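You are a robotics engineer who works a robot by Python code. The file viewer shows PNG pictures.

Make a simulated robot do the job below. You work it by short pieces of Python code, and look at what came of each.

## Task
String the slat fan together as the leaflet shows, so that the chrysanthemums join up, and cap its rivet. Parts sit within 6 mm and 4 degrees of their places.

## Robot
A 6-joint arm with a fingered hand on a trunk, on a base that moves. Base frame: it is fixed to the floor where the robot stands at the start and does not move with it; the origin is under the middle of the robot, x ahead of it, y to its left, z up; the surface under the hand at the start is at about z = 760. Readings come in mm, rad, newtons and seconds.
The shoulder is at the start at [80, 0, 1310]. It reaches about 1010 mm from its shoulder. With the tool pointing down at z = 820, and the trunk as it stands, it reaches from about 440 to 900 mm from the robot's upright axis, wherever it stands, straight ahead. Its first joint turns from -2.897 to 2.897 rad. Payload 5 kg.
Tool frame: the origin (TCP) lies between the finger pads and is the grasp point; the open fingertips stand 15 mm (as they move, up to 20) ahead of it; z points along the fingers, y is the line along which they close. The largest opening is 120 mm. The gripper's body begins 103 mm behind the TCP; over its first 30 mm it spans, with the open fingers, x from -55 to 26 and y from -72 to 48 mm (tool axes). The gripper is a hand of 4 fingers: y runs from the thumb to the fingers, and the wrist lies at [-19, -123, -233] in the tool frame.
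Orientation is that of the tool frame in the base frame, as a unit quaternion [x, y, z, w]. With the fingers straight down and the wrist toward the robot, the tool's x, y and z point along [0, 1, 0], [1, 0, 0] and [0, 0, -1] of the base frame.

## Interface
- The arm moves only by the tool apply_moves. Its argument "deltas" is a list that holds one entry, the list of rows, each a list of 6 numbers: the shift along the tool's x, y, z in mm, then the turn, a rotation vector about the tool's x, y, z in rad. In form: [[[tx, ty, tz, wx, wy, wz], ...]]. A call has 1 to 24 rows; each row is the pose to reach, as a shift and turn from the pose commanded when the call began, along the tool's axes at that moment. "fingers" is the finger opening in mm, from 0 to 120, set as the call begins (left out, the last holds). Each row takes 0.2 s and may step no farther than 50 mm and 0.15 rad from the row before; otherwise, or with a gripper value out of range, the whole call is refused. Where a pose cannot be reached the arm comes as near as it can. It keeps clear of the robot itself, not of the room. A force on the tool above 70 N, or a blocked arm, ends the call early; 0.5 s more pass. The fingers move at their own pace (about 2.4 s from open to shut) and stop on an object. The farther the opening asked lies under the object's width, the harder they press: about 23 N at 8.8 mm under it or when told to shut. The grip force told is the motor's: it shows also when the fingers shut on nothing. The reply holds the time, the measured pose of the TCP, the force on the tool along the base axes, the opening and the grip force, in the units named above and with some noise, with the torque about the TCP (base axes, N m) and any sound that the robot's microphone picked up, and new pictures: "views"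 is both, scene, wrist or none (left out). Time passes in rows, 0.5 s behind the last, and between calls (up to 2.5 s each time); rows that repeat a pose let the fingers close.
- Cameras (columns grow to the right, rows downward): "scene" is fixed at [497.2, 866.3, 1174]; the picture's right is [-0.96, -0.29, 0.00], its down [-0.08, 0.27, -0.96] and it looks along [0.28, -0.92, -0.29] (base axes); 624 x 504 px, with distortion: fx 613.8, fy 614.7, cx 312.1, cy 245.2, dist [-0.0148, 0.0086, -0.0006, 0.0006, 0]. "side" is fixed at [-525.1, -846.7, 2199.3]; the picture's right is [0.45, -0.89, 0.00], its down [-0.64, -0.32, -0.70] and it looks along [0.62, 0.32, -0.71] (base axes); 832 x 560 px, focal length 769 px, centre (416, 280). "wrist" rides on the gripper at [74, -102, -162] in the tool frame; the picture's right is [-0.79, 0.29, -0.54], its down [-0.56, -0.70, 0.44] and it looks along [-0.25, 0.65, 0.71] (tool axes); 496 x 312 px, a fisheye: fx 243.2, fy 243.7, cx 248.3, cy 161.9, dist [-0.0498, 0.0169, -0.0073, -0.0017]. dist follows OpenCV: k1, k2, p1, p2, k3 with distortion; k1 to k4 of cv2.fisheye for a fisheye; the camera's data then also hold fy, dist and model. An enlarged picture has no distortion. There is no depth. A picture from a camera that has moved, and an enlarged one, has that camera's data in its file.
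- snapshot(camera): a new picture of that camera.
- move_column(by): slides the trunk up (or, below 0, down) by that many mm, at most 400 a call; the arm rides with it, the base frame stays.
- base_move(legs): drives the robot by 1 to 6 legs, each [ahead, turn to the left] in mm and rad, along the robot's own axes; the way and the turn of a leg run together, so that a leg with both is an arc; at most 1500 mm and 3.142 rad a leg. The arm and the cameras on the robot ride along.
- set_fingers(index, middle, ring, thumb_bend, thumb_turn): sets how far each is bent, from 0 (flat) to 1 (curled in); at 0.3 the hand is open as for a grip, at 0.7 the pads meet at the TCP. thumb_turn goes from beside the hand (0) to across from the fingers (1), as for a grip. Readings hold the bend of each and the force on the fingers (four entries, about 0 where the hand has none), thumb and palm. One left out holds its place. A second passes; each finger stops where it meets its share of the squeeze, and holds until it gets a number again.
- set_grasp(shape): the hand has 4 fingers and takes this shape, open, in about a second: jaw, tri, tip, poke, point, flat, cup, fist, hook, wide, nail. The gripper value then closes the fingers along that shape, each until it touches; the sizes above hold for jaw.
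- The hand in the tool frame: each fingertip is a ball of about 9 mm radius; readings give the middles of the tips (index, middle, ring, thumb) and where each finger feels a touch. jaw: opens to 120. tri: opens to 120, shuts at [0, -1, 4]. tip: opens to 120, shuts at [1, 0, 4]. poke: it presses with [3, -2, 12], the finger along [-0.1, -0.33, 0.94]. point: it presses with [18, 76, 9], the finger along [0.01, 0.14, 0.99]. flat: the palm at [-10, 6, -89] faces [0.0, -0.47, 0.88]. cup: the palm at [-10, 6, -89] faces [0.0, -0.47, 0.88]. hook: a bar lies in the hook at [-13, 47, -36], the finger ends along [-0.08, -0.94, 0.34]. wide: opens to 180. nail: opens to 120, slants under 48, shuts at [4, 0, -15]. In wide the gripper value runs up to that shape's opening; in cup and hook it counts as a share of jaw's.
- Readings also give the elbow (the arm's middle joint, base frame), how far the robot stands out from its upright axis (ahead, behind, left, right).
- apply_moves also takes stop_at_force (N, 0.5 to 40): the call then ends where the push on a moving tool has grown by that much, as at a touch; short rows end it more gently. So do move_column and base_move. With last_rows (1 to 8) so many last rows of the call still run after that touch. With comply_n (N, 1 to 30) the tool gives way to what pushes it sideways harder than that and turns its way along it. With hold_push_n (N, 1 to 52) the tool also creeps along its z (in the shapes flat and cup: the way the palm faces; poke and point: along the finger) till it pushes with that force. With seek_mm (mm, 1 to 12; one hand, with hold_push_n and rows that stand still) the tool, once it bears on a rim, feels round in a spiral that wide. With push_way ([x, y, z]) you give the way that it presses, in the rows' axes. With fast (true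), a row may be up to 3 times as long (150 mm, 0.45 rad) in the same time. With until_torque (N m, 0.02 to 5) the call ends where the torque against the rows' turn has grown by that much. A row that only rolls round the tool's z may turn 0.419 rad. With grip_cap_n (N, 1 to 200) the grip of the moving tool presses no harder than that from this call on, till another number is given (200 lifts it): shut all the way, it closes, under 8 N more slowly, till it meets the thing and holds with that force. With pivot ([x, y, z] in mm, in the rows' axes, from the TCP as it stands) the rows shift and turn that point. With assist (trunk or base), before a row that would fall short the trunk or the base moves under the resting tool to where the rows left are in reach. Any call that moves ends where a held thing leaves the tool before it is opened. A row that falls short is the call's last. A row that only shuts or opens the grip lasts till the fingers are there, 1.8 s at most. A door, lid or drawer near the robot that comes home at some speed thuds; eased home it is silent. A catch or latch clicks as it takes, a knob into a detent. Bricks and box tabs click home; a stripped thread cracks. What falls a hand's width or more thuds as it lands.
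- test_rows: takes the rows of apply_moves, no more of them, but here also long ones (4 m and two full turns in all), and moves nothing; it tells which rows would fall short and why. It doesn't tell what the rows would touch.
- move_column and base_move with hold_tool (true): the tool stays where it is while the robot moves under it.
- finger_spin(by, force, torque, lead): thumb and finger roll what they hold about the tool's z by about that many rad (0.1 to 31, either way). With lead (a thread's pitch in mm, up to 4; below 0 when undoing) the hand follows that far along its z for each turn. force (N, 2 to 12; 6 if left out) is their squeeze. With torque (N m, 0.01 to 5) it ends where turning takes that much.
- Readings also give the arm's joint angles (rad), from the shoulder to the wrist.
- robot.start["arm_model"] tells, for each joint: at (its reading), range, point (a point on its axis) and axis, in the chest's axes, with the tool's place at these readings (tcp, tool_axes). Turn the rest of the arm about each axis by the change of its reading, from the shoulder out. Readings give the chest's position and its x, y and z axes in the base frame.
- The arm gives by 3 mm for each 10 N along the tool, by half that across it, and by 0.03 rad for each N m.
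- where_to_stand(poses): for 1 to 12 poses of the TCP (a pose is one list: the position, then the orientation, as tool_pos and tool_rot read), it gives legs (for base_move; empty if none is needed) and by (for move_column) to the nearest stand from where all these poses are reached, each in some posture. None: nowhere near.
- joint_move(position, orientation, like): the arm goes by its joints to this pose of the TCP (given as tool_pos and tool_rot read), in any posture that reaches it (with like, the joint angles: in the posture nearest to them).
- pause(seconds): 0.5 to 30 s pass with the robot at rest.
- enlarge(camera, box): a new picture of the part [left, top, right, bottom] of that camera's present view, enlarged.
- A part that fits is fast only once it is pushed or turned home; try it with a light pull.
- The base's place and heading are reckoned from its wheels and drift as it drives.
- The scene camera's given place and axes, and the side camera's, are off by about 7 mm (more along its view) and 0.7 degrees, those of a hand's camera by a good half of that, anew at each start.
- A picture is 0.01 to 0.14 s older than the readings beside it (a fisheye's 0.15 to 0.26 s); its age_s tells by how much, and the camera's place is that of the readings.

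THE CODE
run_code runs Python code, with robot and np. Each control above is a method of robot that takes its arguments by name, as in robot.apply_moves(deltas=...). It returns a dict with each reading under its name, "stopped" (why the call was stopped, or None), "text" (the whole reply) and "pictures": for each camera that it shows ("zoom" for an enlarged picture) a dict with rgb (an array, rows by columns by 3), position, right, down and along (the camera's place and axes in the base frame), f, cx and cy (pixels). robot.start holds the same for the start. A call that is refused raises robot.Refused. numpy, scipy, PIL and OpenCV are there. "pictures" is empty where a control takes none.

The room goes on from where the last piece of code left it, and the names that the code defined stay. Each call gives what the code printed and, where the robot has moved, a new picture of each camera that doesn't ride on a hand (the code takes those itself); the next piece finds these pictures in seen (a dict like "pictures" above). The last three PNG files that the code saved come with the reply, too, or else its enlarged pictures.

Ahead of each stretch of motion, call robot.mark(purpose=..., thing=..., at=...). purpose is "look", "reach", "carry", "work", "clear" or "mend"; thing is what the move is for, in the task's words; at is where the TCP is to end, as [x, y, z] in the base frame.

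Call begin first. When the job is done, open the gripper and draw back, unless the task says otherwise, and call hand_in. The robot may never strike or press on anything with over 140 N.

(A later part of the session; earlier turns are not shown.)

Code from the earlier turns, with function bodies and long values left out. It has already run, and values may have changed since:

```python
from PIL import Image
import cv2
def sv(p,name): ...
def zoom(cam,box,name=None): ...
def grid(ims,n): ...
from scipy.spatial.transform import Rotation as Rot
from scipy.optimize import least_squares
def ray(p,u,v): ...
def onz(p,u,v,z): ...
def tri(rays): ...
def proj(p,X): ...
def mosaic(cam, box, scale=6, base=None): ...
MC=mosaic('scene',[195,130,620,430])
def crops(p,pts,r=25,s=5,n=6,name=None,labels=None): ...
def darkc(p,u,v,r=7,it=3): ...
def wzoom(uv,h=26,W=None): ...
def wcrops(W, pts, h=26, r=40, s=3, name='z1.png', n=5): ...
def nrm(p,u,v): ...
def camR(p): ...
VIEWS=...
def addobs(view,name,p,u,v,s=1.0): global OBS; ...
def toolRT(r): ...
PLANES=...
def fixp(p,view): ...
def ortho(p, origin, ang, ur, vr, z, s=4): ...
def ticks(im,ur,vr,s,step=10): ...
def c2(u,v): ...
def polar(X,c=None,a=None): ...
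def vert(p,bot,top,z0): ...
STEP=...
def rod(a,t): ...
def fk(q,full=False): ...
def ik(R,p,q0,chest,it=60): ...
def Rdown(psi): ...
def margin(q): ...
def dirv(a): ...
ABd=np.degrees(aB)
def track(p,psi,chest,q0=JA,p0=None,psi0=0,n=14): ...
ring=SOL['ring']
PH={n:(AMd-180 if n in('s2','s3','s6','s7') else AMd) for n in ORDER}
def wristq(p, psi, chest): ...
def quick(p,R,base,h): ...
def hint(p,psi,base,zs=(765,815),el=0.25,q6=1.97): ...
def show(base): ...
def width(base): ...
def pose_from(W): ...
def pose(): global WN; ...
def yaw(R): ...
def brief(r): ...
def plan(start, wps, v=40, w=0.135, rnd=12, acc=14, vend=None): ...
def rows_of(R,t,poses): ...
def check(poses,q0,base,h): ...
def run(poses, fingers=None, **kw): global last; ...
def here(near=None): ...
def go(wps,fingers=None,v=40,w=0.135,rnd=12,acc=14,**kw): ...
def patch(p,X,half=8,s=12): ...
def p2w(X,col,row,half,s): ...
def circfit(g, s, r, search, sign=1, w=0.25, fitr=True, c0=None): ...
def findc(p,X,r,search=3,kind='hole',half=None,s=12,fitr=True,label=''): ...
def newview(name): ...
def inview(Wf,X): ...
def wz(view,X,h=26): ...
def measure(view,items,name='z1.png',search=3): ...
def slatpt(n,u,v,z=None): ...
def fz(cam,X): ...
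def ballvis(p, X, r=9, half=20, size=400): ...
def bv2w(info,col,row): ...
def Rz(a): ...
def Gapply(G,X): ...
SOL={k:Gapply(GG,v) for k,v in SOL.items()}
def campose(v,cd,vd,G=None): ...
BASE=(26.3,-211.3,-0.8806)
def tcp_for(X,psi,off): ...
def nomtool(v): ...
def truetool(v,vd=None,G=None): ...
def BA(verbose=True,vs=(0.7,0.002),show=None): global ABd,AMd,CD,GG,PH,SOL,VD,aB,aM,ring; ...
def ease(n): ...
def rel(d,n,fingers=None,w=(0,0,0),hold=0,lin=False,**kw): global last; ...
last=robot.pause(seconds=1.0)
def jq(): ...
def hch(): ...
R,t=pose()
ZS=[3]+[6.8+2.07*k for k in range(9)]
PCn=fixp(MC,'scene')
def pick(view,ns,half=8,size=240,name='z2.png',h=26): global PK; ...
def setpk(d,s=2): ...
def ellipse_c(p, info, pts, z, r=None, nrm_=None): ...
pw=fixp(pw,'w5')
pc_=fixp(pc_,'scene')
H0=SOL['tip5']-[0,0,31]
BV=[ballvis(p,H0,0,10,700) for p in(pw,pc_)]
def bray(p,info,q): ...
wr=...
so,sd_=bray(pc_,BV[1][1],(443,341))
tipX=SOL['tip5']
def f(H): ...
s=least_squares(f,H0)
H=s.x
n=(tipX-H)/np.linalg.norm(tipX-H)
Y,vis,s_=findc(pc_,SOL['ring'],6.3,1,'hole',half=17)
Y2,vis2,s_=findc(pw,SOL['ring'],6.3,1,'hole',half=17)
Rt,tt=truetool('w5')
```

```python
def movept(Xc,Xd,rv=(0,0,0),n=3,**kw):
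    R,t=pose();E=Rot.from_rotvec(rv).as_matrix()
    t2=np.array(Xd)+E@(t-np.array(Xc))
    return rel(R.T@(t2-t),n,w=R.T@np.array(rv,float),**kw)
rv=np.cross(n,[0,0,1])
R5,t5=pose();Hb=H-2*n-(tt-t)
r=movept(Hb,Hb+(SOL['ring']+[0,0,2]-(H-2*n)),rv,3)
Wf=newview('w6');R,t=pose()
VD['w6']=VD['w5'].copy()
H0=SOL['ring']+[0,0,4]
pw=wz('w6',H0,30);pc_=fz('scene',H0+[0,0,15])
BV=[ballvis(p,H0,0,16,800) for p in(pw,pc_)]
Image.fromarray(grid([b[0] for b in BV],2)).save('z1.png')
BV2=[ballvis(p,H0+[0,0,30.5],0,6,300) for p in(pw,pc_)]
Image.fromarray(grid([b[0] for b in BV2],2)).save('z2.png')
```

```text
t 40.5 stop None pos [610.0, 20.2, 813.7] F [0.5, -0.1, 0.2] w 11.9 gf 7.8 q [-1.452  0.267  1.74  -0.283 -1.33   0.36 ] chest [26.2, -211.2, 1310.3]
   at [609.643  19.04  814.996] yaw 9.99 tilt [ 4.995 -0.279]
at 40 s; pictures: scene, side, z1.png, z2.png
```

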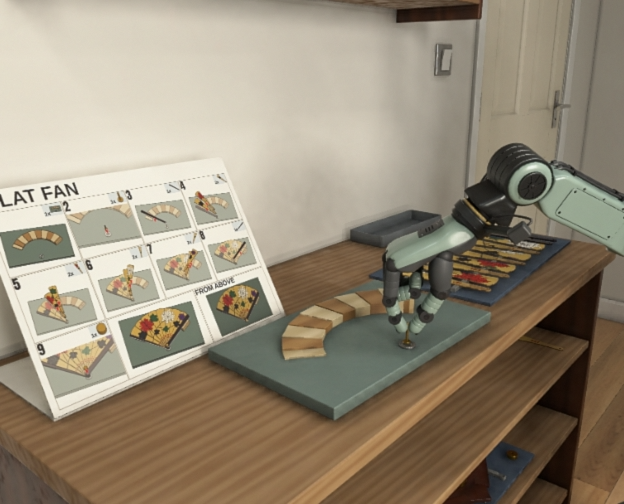

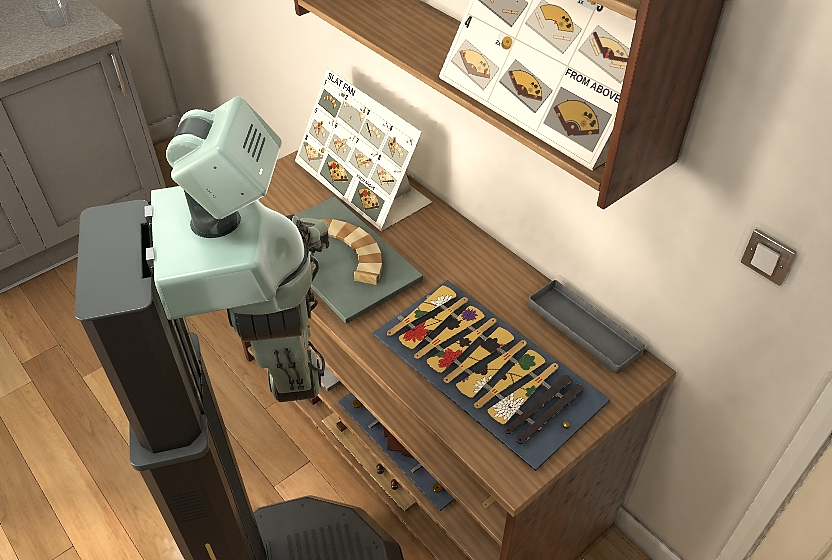

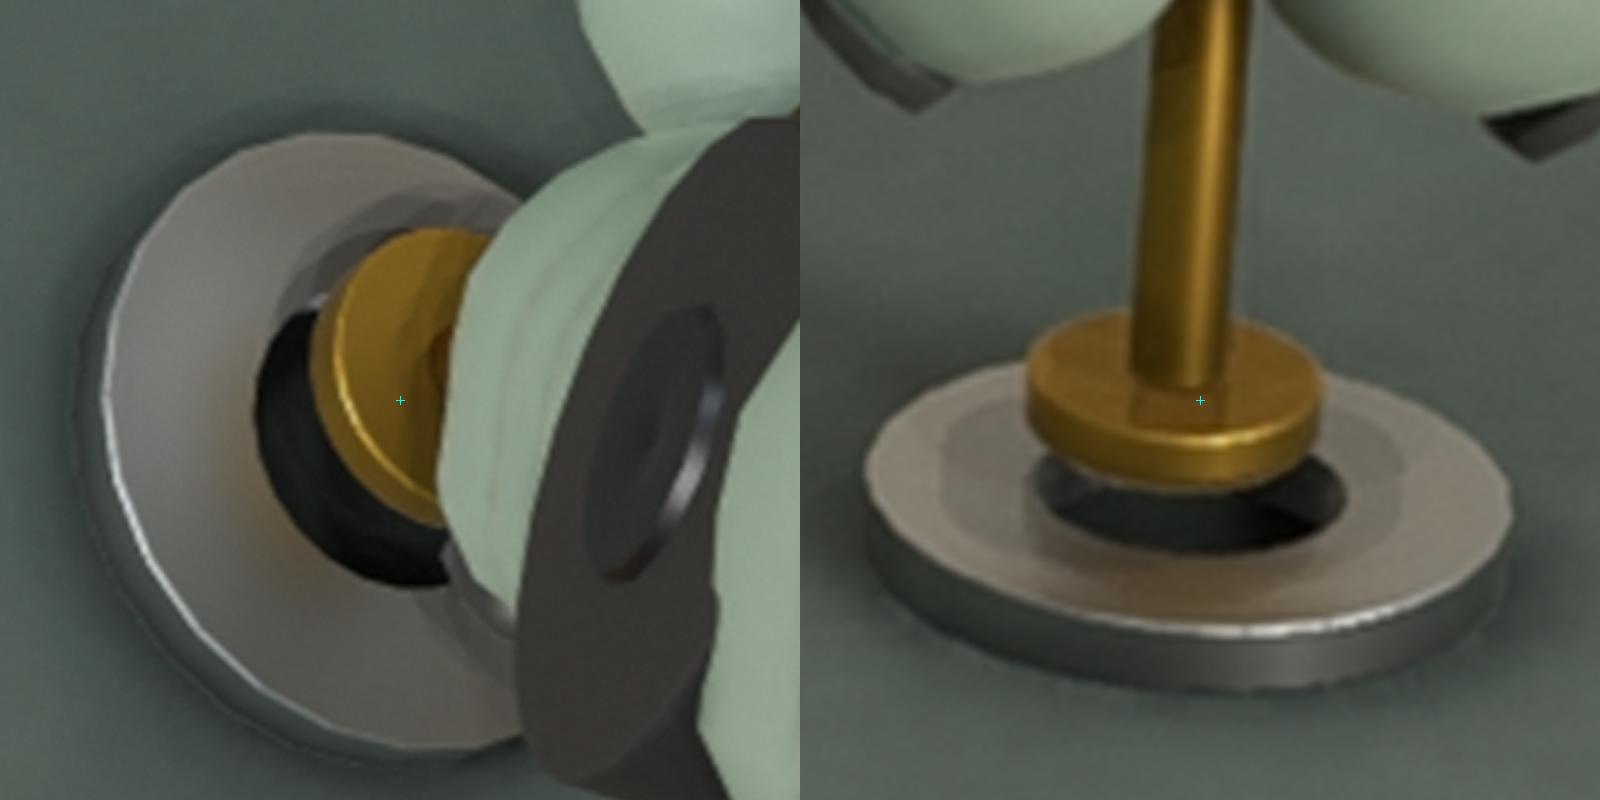

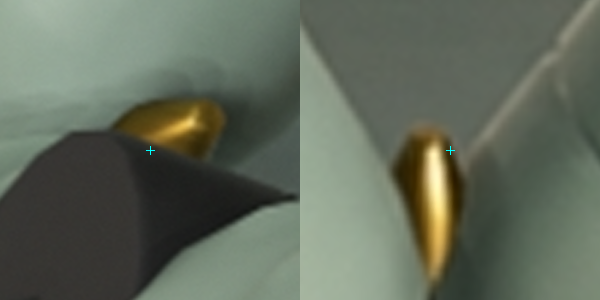

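```python
RG=SOL['ring']
c,rr,e=ellipse_c(pw,BV[0][1],[(320,133),(240,153),(180,195),(125,280),(103,395),(116,490),(160,592),(260,692),(340,735),(430,748),(400,140)],RG[2]);print(c-RG,rr,e)
c2_,rr,e=ellipse_c(pw,BV[0][1],[(257,400),(268,480),(320,550),(400,585),(275,338)],RG[2],6.3);print(c2_-RG,rr,e)
dw=RG-c
Y,vis,s_=findc(pc_,RG,12.9,1,'disc',half=17);print(Y-RG);ds=RG-Y
wr=[bray(pw,BV[0][1],q) for q in [(440,228),(380,243),(343,295),(330,350),(342,420),(383,472),(435,500),(485,236)]]
wr=[(o+dw,d) for o,d in wr]
so,sd_=bray(pc_,BV[1][1],(376,378));so=so+ds
a=bray(pw,BV2[0][1],(218,112));b=bray(pc_,BV2[1][1],(128,128))
tipX,e=tri([(a[0]+dw,a[1]),(b[0]+ds,b[1])]);print(tipX-RG,e)
s=least_squares(f,H0);H=s.x;print(H-RG,s.fun,np.linalg.norm(tipX-H))
n=(tipX-H)/np.linalg.norm(tipX-H);print('lean',np.degrees(n[:2]))
Image.fromarray(vis).save('z1.png')
```

```text
[ 0.923 -1.606  0.   ] 13.19300067228621 0.23150652468813604
[ 0.961 -1.626  0.   ] 5.0 0.07803549140939392
[0.153 0.074 0.   ]
[ 1.044  0.622 36.017] [np.float64(0.473226749425806), np.float64(0.47322674942605164)]
[0.902 0.709 5.307] [ 0.161 -0.045 -0.376 -0.249  0.042 -0.055 -0.242  0.432  0.26   0.158 -0.286] 30.709555534331326
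lean [ 0.265 -0.161]
at 40 s; pictures: z1.png
```

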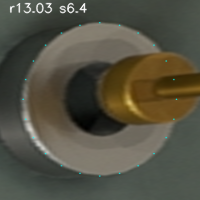

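```python
R,t=pose()
r=rel(R.T@np.array([-0.9,-0.7,-2.5]),2,hold=1)
Wf=newview('w7');VD['w7']=VD['w5'].copy()
H0=RG+[0,0,2]
pw=wz('w7',H0,30);pc_=fz('scene',H0+[0,0,15])
BV=[ballvis(p,H0,0,16,800) for p in(pw,pc_)]
Image.fromarray(grid([b[0] for b in BV],2)).save('z1.png')
```

```text
t 41.1 stop None pos [608.5, 20.4, 810.4] F [0.2, 0.8, 0.2] w 11.9 gf 7.8 q [-1.454  0.262  1.738 -0.284 -1.323  0.363] chest [26.3, -211.2, 1310.3]
   at [608.755  18.855 811.024] yaw 10.03 tilt [ 5.177 -0.298]
at 41 s; pictures: scene, side, z1.png
```

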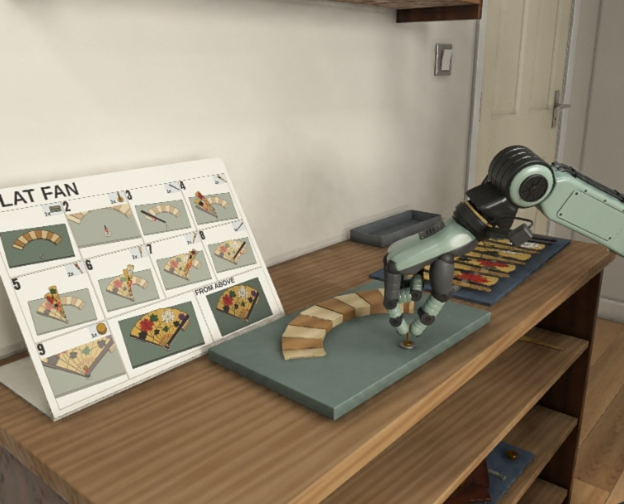

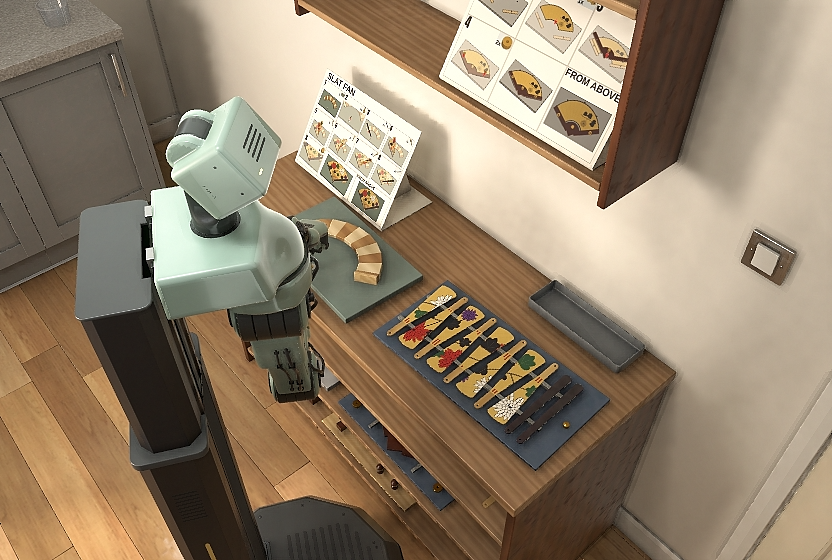

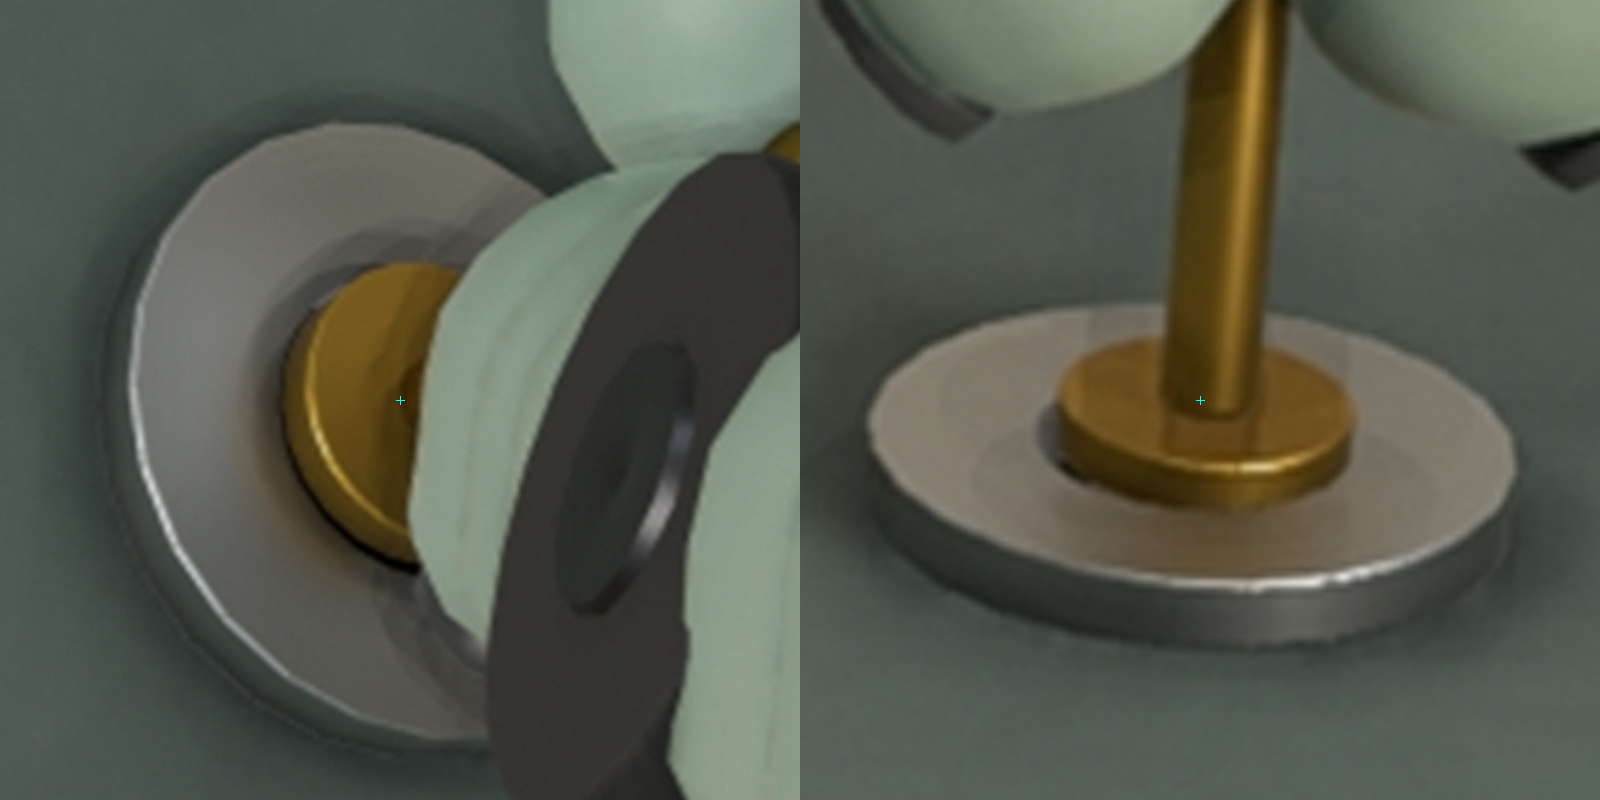

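```python
c,rr,e=ellipse_c(pw,BV[0][1],[(345,123),(265,143),(205,187),(150,275),(129,385),(139,475),(183,582),(288,682),(365,722),(455,738),(420,130)],RG[2]);print(c-RG,rr,e)
dw=RG-c
Y,vis,s_=findc(pc_,RG,12.9,1,'disc',half=17);print(Y-RG);ds=RG-Y
wr=[bray(pw,BV[0][1],q) for q in [(410,262),(350,278),(313,330),(303,385),(315,450),(353,505),(408,538),(460,272)]]
wr=[(o+dw,d) for o,d in wr]
so,sd_=bray(pc_,BV[1][1],(408,404));so=so+ds
tipX=RG+[-.4,0,32]
s=least_squares(f,H0);H=s.x;print(H-RG,s.fun)
print(last['text'])
```

```text
[ 0.716 -1.676  0.   ] 13.10270439175891 0.3797127487945442
[ 0.159 -0.041  0.   ]
[-0.441  0.801  2.337] [ 0.161 -0.039 -0.302 -0.287 -0.116 -0.101 -0.183  0.459  0.313  0.185 -0.331]
time: 41.1
tool_pos: [608.5, 20.4, 810.4]
tool_rot: [0.642, 0.766, 0.027, 0.034]
wrist_force: [0.2, 0.8, 0.2]
wrist_torque: [0.0, 0.01, -0.01]
gripper_width: 11.9
gripper_force: 7.8
shape: tip
bend: [0.7, 1.0, 1.0, 0.67, 1.0]
finger forces: [3.1, 0.0, 0.1, 0.0, 3.1, 0.1]
fingertips: [[3.0, 9.6, 3.2], [-10.6, -2.6, -68.4], [-32.9, -5.3, -77.2], [1.0, -8.6, 2.7]]
touch: [[2.3, 2.9, 3.2], -, -, [0.9, -0.8, 2.0]]
joint angles: [-1.454, 0.262, 0.0, 1.738, -0.284, -1.323, 0.363]
elbow: [198.2, -194.0, 924.5]
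joints allow a turn about the tool's z of: [1.571, -2.967]
trunk travel left (down, up): [-589.0, 251.0]
robot x, y, heading: [25.6, -214.6, -0.88]
stands out: [296.0, 296.0, 643.0, 338.0]
chest position: [26.3, -211.2, 1310.3]
chest axes: [[0.6364, -0.7714, 0.0], [0.7714, 0.6364, -0.0001], [0.0001, 0.0001, 1.0]]
at 41 s; pictures: none, as the robot has not moved
```

```python
def wrows(ds_,fingers=None,**kw):
    # world-frame shifts from the commanded pose
    global last
    R,t=pose();a=dict(deltas=[[[float(x) for x in np.r_[R.T@np.array(d,float),0,0,0]] for d in ds_]],**kw)
    if fingers is not None:a['fingers']=float(fingers)
    last=robot.apply_moves(**a);R2,t2=pose();brief(last);print('   at',t2,'moved',t2-t,'yaw %.2f'%yaw(R2),'tilt',np.degrees(R2[:2,2]),last.get('mean force'),last.get('finger forces'));return last
r=wrows([(.45,-.75,0),(.45,-.75,-.6),(.45,-.75,-1.5),(.45,-.75,-2.4),(.45,-.75,-3.2)],stop_at_force=2.5)
pw=wz('w7',H0,30);pc_=fz('scene',H0+[0,0,15])
BV=[ballvis(p,H0,0,16,800) for p in(pw,pc_)]
Image.fromarray(grid([b[0] for b in BV],2)).save('z1.png')
```

```text
t 42.5 stop None pos [609.3, 20.2, 807.0] F [0.9, 0.1, 1.9] w 11.9 gf 8.5 q [-1.452  0.26   1.73  -0.283 -1.312  0.365] chest [26.1, -211.2, 1310.3]
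   at [609.987  19.136 808.255] moved [ 1.232  0.28  -2.769] yaw 10.00 tilt [ 5.082 -0.14 ] None [3.3, 0.0, 0.1, 0.0, 3.6, 0.0]
at 42 s; pictures: scene, side, z1.png
```

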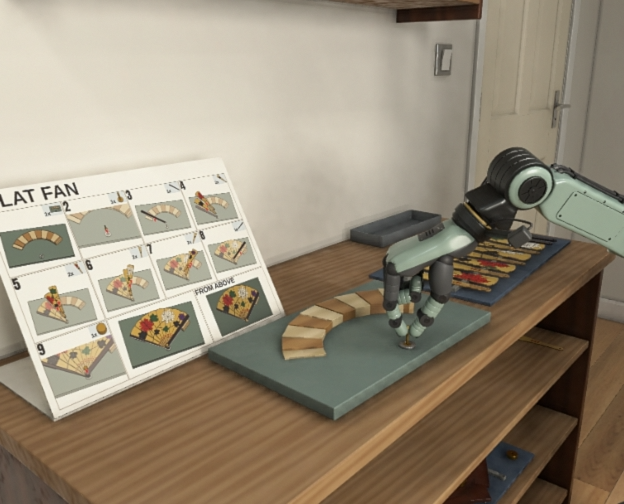

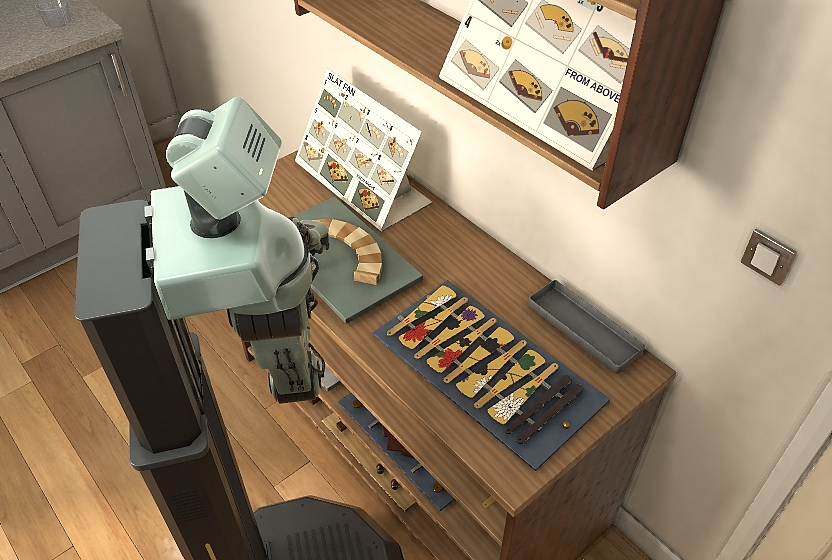

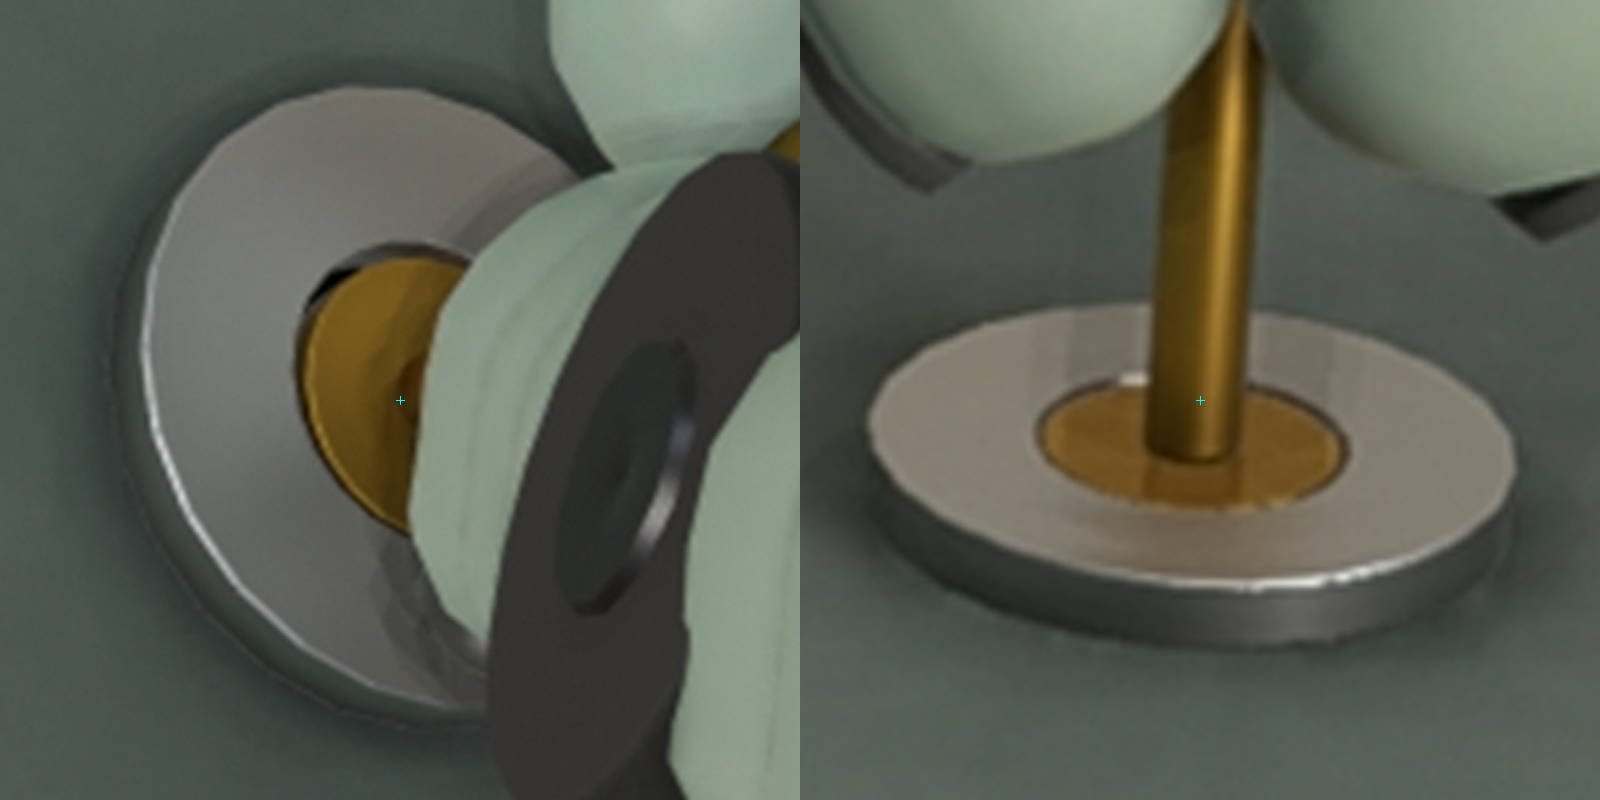

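```python
robot.mark(purpose='work',thing='rivet',at=[610.,19.,807.])
r=wrows([(0,0,-.6),(0,0,-1.2),(0,0,-1.8),(0,0,-1.8),(0,0,-1.8)],stop_at_force=4)
print(last['text'])
pw=wz('w7',H0,30);pc_=fz('scene',H0+[0,0,15])
BV=[ballvis(p,H0,0,16,800) for p in(pw,pc_)]
Image.fromarray(grid([b[0] for b in BV],2)).save('z1.png')
```

```text
t 43.6 stop None pos [609.3, 20.3, 806.5] F [-1.0, -0.7, 2.9] w 12.0 gf 8.3 q [-1.452  0.26   1.728 -0.283 -1.311  0.365] chest [25.9, -211.4, 1310.3]
   at [608.868  19.296 808.065] moved [-1.118  0.16  -0.19 ] yaw 10.06 tilt [ 5.09  -0.126] [-0.4, -0.51, 3.21] [3.5, 0.0, 0.0, 0.1, 4.0, 0.0]
time: 43.6
tool_pos: [609.3, 20.3, 806.5]
tool_rot: [0.642, 0.765, 0.028, 0.034]
wrist_force: [-1.0, -0.7, 2.9]
mean force: [-0.4, -0.51, 3.21]
wrist_torque: [-0.03, 0.04, 0.02]
gripper_width: 12.0
gripper_force: 8.3
shape: tip
bend: [0.7, 1.0, 1.0, 0.67, 1.0]
finger forces: [3.5, 0.0, 0.0, 0.1, 4.0, 0.0]
fingertips: [[3.0, 9.6, 3.2], [-10.6, -2.6, -68.4], [-32.9, -5.3, -77.2], [1.0, -8.6, 2.7]]
touch: [[1.9, 2.6, 2.0], -, -, [1.0, -0.9, 2.1]]
joint angles: [-1.452, 0.26, 0.0, 1.728, -0.283, -1.311, 0.365]
elbow: [196.7, -198.1, 926.0]
joints allow a turn about the tool's z of: [1.745, -2.793]
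trunk travel left (down, up): [-589.0, 251.0]
robot x, y, heading: [25.6, -214.6, -0.88]
stands out: [296.0, 296.0, 643.0, 338.0]
chest position: [25.9, -211.4, 1310.3]
chest axes: [[0.6364, -0.7714, 0.0001], [0.7714, 0.6364, 0.0002], [-0.0002, -0.0001, 1.0]]
at 44 s; pictures: scene, side, z1.png
```

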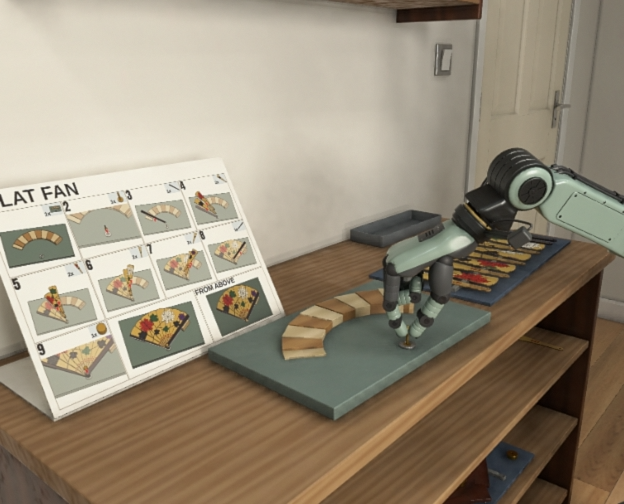

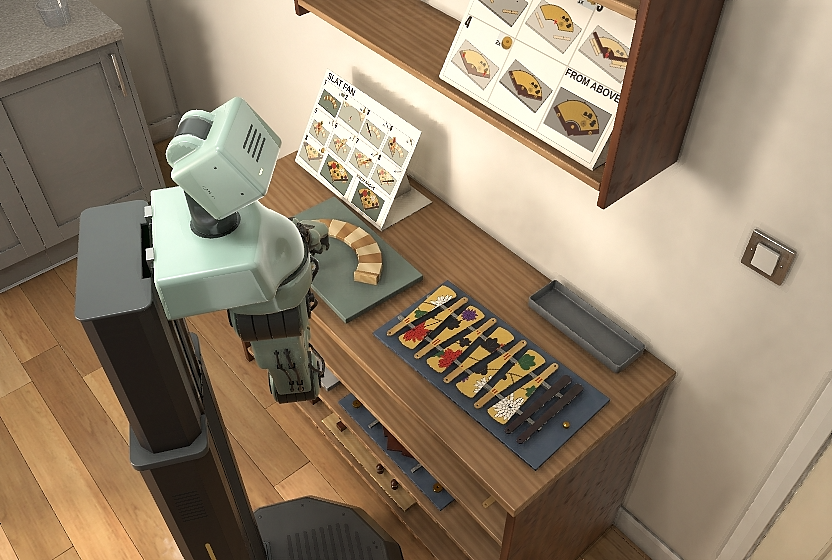

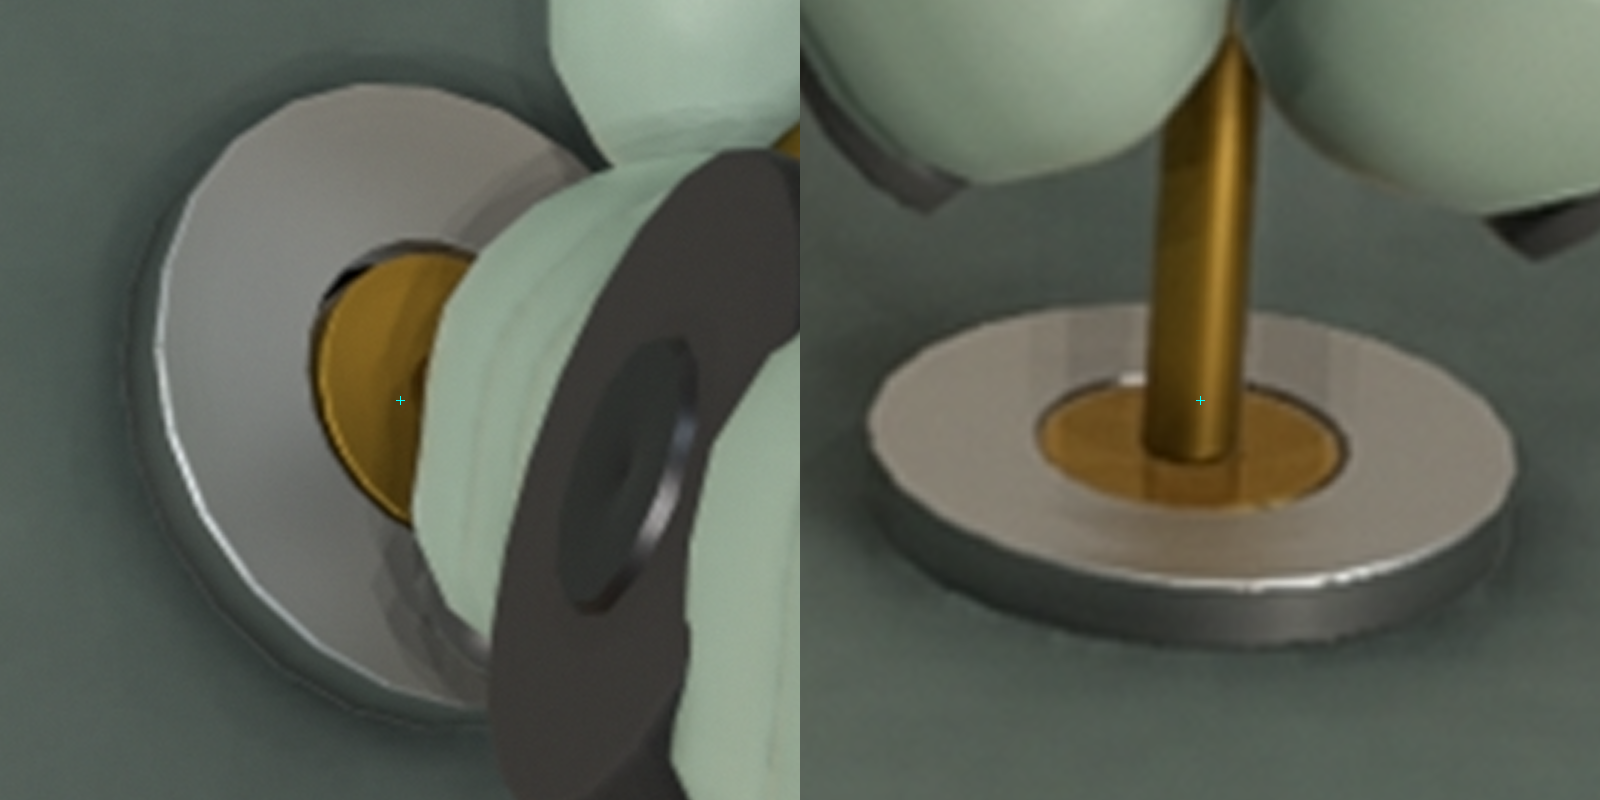

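```python
for ug in (85,100):
    print(ug,[(n,hint(SOL[n]+ug*dirv(PH[n]),PH[n]+90,BASE,(762,812))) for n in('g2','g1')],hint(ring+ug*dirv(ABd+53),ABd+143,BASE,(768,810)))
robot.mark(purpose='clear',thing='rivet',at=[609.,19.,878.])
r=wrows([(0,0,1.0)],fingers=34)
print(last['fingertips'])
last=robot.move_column(by=70);brief(last)
pc_=fz('scene',RG+[0,0,20]);Image.fromarray(ballvis(pc_,RG+[0,0,15],0,25,600)[0]).save('z1.png')
```

```text
85 [('g2', (1380, 1410)), ('g1', (1390, 1440))] (1070, 1200)
100 [('g2', (1370, 1390)), ('g1', (1380, 1420))] (1060, 1140)
t 44.3 stop None pos [610.3, 19.0, 805.4] F [0.6, -0.1, 0.6] w 13.3 gf 0.0 q [-1.452  0.26   1.728 -0.283 -1.311  0.365] chest [26.5, -211.1, 1310.2]
   at [610.002  19.006 806.775] moved [ 1.133 -0.29  -1.29 ] yaw 10.00 tilt [ 5.128 -0.261] None [0.4, 0.0, 0.1, 0.1, 0.6, 0.0]
[[3.5, 10.3, 3.4], [-10.6, -2.6, -68.4], [-32.9, -5.3, -77.2], [0.6, -10.9, 1.9]]
t 46.0 stop None pos [609.3, 19.7, 875.7] F [-0.4, -0.8, 0.1] w 35.2 gf 0.0 q [-1.452  0.26   1.726 -0.283 -1.309  0.367] chest [26.9, -210.7, 1380.0]
at 46 s; pictures: scene, side, z1.png
```

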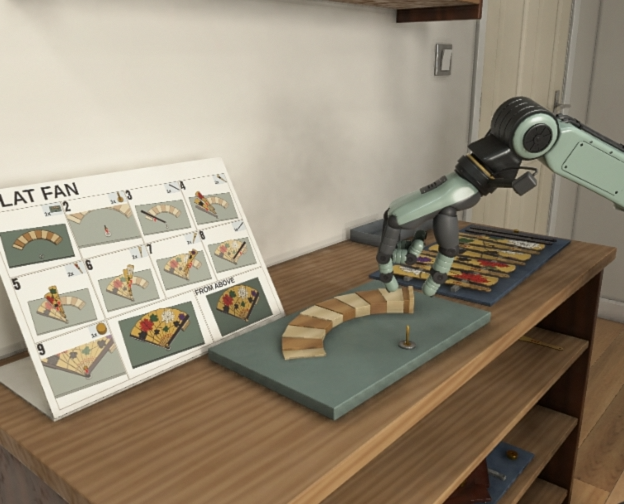

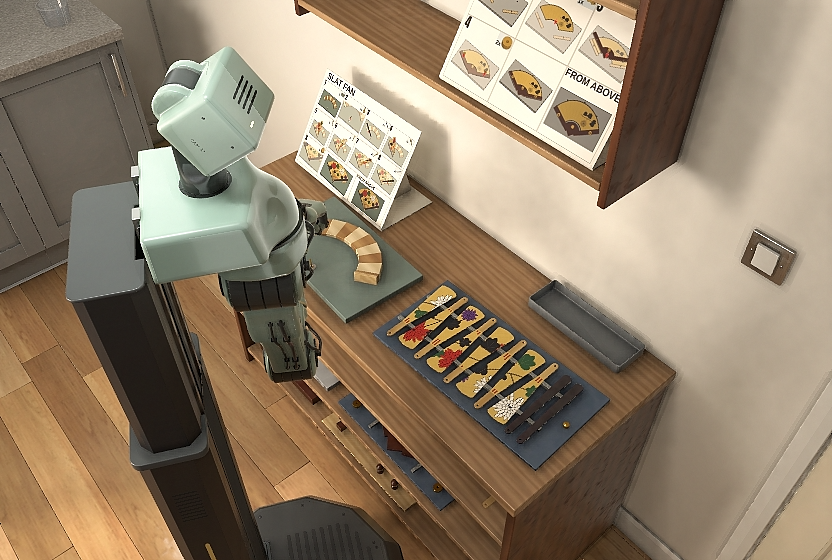

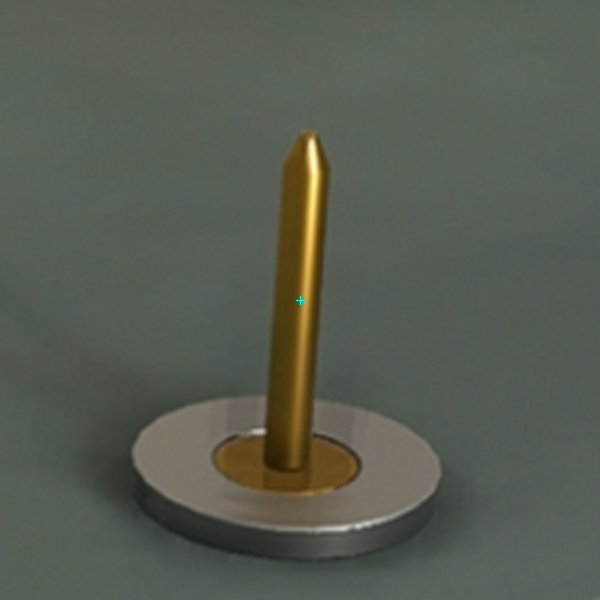

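```python
pcpin=pc_;BVp=ballvis(pc_,RG+[0,0,15],0,25,600)
pinS=bray(pc_,BVp[1],(309,131))
o,d=pinS;k=((RG-o)[:2]@d[:2])/(d[:2]@d[:2]);print('pin tip rel ring',o+k*d-RG)
UG=88
gp=SOL['g2']+UG*dirv(PH['g2'])
robot.mark(purpose='reach',thing='first guard',at=[float(gp[0]),float(gp[1]),765.])
r=robot.set_grasp(shape='nail');print(r['fingertips'],r['gripper_width'])
h=here()
ps=plan(h,[(520,-400,850,15),(gp[0],gp[1],812,PH['g2']+90)],rnd=40)
print(len(ps),check(ps,jq(),BASE,hch()));print(ps)
```

```text
pin tip rel ring [ 0.238  0.023 30.37 ]
[[-0.1, 67.4, 2.3], [-11.4, -4.0, -56.0], [-33.5, -8.1, -64.6], [-0.3, -68.8, 3.2]] 111.2
21 {'margin': np.float64(0.05), 'elbow': np.float64(0.92), 'err': np.float64(0.0001), 'q': array([ 0.155,  0.658,  0.   ,  0.918,  0.541, -1.95 , -2.116])}
[[ 606.773    9.611  876.213   10.086]
 [ 601.668  -14.485  874.671   10.375]
 [ 593.971  -50.82   872.346   10.811]
 [ 585.844  -89.181  869.891   11.271]
 [ 577.718 -127.543  867.436   11.731]
 [ 569.591 -165.905  864.981   12.192]
 [ 561.465 -204.266  862.526   12.652]
 [ 553.338 -242.628  860.071   13.112]
 [ 545.211 -280.99   857.616   13.572]
 [ 537.085 -319.351  855.161   14.032]
 [ 528.945 -357.71   852.699   14.51 ]
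 [ 520.092 -395.878  849.863   15.955]
 [ 508.452 -433.146  845.558   21.222]
 [ 495.703 -469.986  840.665   28.027]
 [ 482.918 -506.811  835.753   34.881]
 [ 470.133 -543.637  830.841   41.735]
 [ 457.348 -580.462  825.929   48.589]
 [ 444.563 -617.287  821.017   55.444]
 [ 432.454 -652.167  816.365   61.936]
 [ 424.424 -675.298  813.279   66.241]
 [ 421.094 -684.888  812.      68.026]]
at 47 s; pictures: scene, side
```

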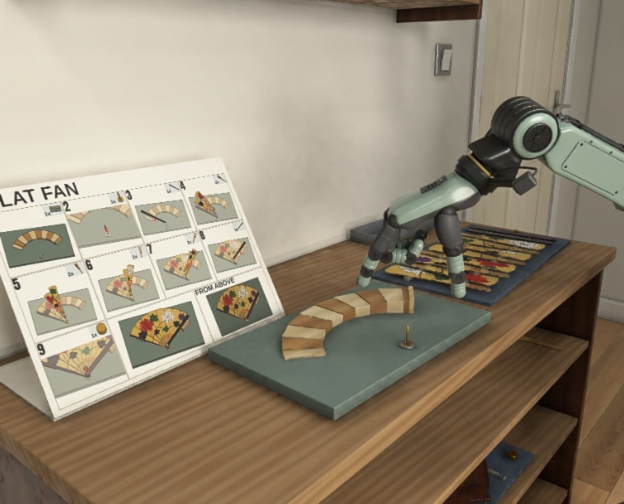

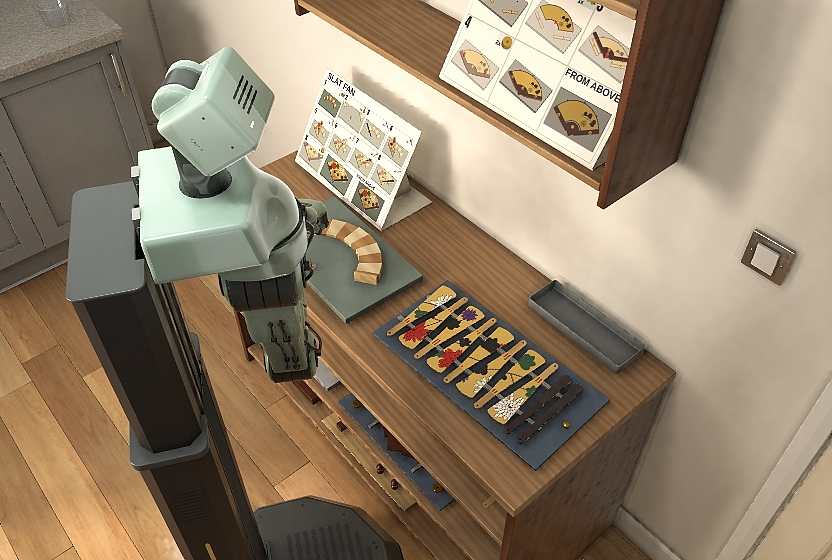

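```python
r=go([(505,-450,846,15)],fingers=28)
print(last['fingertips'],last['bend'])
Wf=newview('w8');R,t=pose();ft=np.array(last['fingertips'])
X=t+R@[0,0,-12]
pw=wz('w8',X,50);pc_=fz('scene',X);ps_=fz('side',X)
BV=[ballvis(p,X,0,40,640) for p in(pw,pc_,ps_)]
Image.fromarray(grid([b[0] for b in BV],3)).save('z1.png')
Image.fromarray(ballvis(pc_,X,0,40,1200)[0][200:1000]).save('z2.png')
```

```text
t 52.9 stop None pos [507.9, -450.6, 848.0] F [-1.1, -0.4, 0.0] w 28.4 gf 0.1 q [-0.255  0.063  1.929  0.489 -1.553 -0.791] chest [26.6, -210.9, 1380.0]
   at [ 506.575 -451.447  846.39 ] yaw 15.08 tilt [-0.078  0.049]
[[4.1, 24.5, -15.1], [-12.6, -3.8, -56.4], [-33.5, -8.1, -64.6], [2.7, -23.8, -16.9]] [0.71, 0.93, 0.95, 0.48, 1.0]
at 53 s; pictures: scene, side, z1.png, z2.png
```

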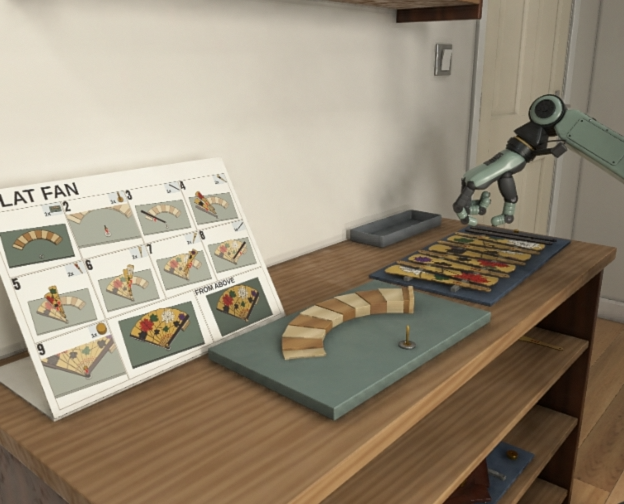

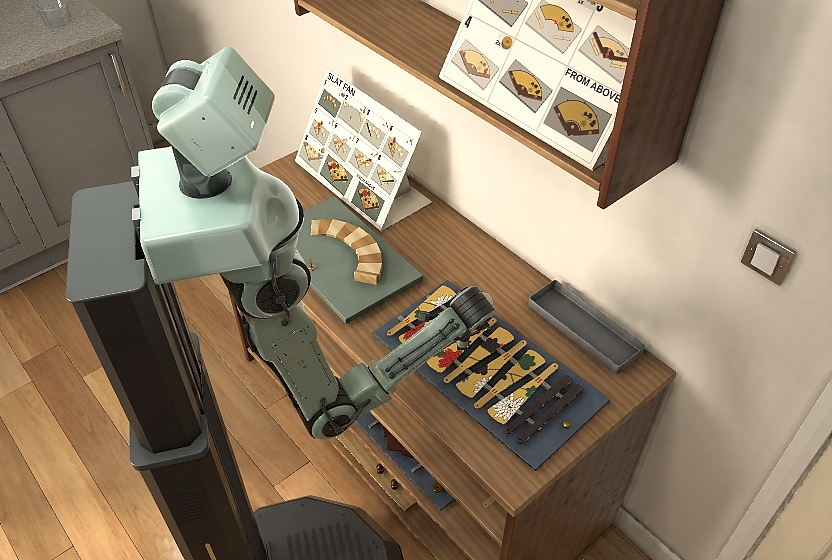

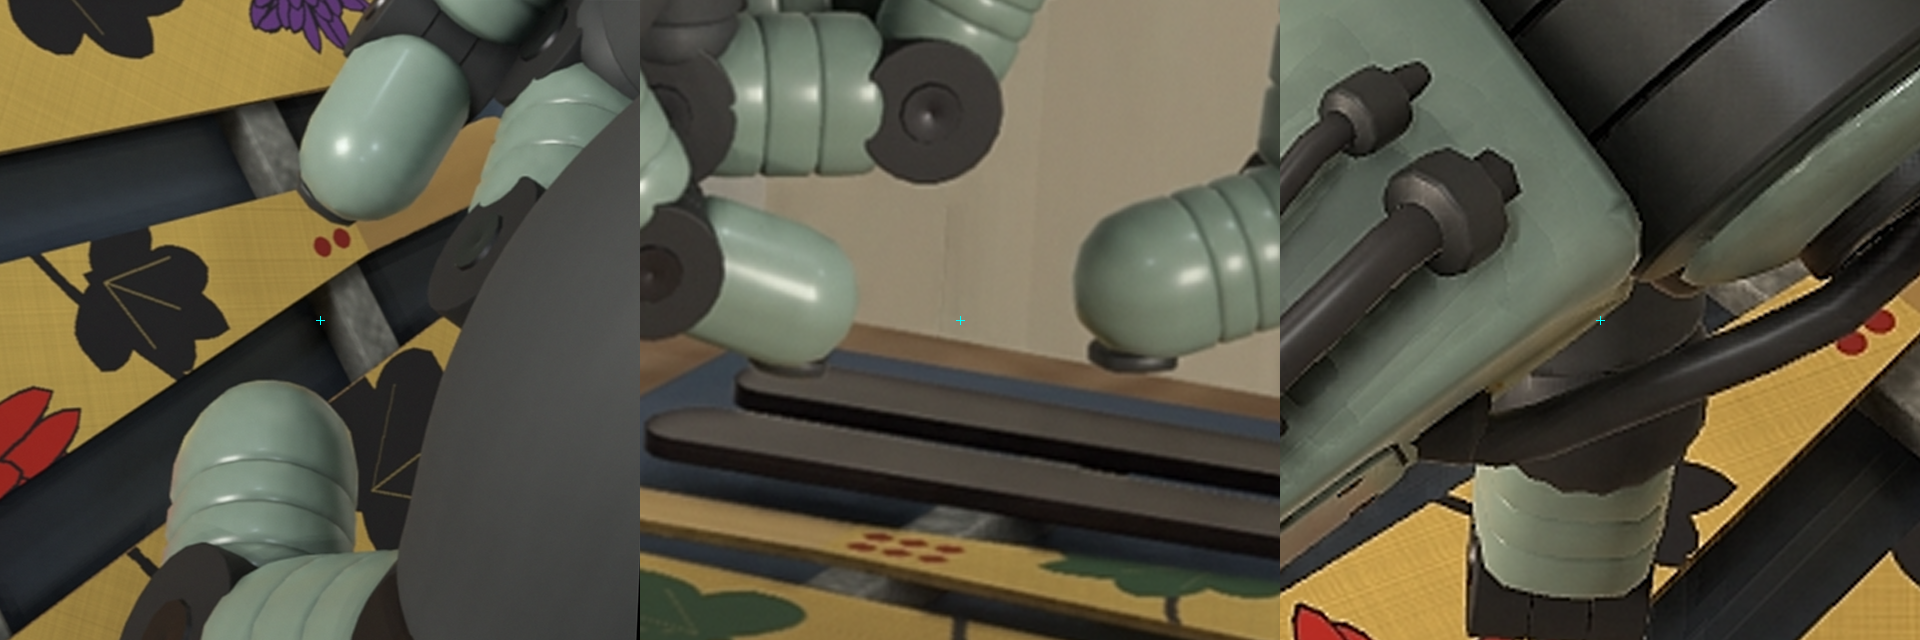

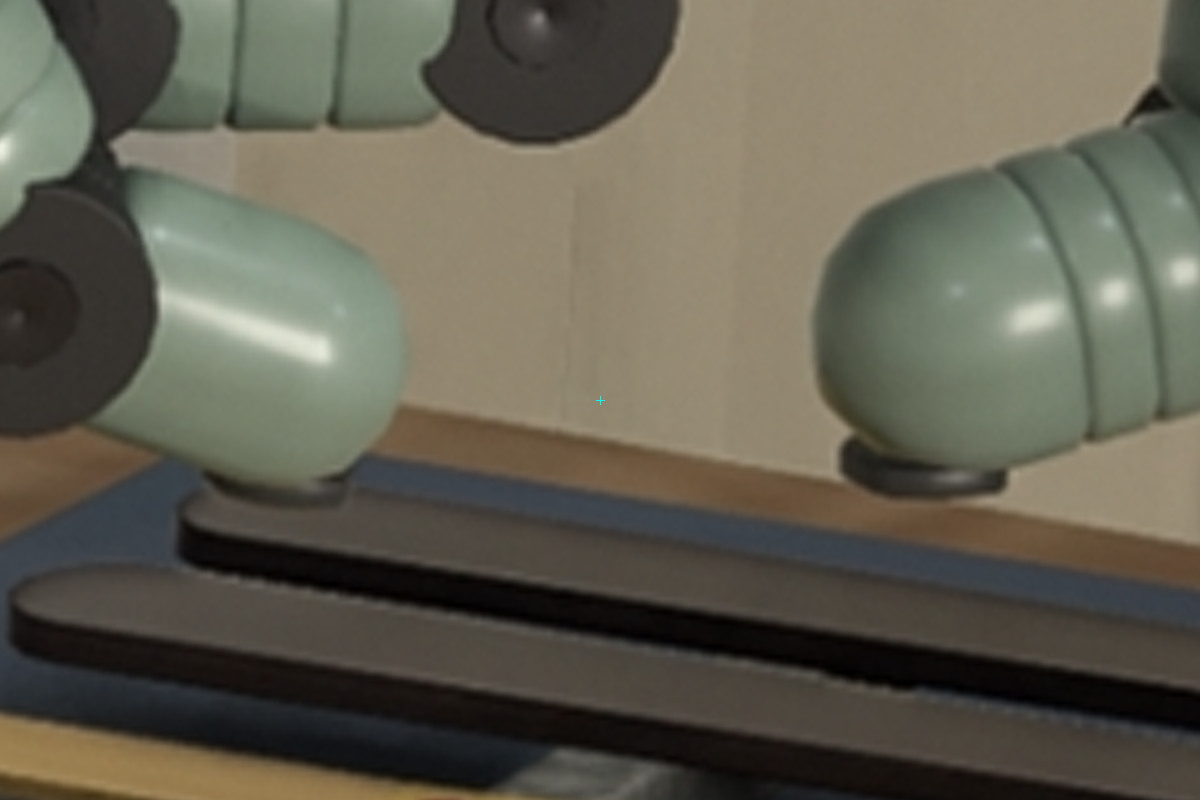

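```python
measure('w8',{**{n:(SOL[n],2.42,'hole') for n in ['s2','s5','s8']},**{'d'+n:(SOL['d'+n],2.1,'dot') for n in ['s2','s5','s8']}},'z2.png',search=3)
r=robot.set_grasp(shape='tri');print(r['fingertips'],r['gripper_width'])
h=here()
ps=plan(h,[(gp[0]+6,gp[1]+15,828,PH['g2']+87),(gp[0],gp[1],806,PH['g2']+90)],rnd=15,v=30)
print(len(ps),check(ps,jq(),BASE,hch()))
r=run(ps,fingers=21)
print(last['fingertips'],last['bend'])
Wf=newview('w9');R,t=pose();ft=np.array(last['fingertips'])
X=t+R@[0,0,8]
pw=wz('w9',X,50);pc_=fz('scene',X);ps_=fz('side',X)
BV=[ballvis(p,X,0,40,640) for p in(pw,pc_,ps_)]
Image.fromarray(grid([b[0] for b in BV],3)).save('z1.png')
Image.fromarray(WN['rgb']).resize((992,624),Image.LANCZOS).save('z3.png')
```

```text
s2 [-2.529 -5.011  0.   ] 8.7
s5 [2.99  2.601 0.   ] 2.4
s8 [-1.257 -4.985  0.   ] 11.5
ds2 [0.229 0.865 0.   ] 7.3
ds5 [-1.003  0.799  0.   ] 2.2
ds8 [-0.214  1.748  0.   ] 1.5
[[9.7, 67.5, 4.6], [-12.1, 60.8, 5.2], [-33.5, -8.1, -64.6], [1.6, -65.7, 3.7]] 110.2
11 {'margin': np.float64(0.02), 'elbow': np.float64(0.9), 'err': np.float64(0.0), 'q': array([ 0.155,  0.661,  0.   ,  0.896,  0.537, -1.933, -2.126])}
t 56.7 stop None pos [421.9, -684.9, 805.8] F [0.2, -0.2, 0.3] w 22.9 gf 0.0 q [ 0.154  0.66   0.899  0.538 -1.934 -2.131] chest [26.5, -211.1, 1380.0]
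   at [ 421.838 -684.626  805.501] yaw 68.18 tilt [ 0.184 -0.026]
[[10.8, 19.0, 4.8], [-11.2, 19.4, 3.7], [-33.5, -8.1, -64.6], [0.2, -19.9, 2.7]] [0.63, 0.63, 0.95, 0.62, 1.0]
at 57 s; pictures: scene, side, z2.png, z1.png, z3.png
```

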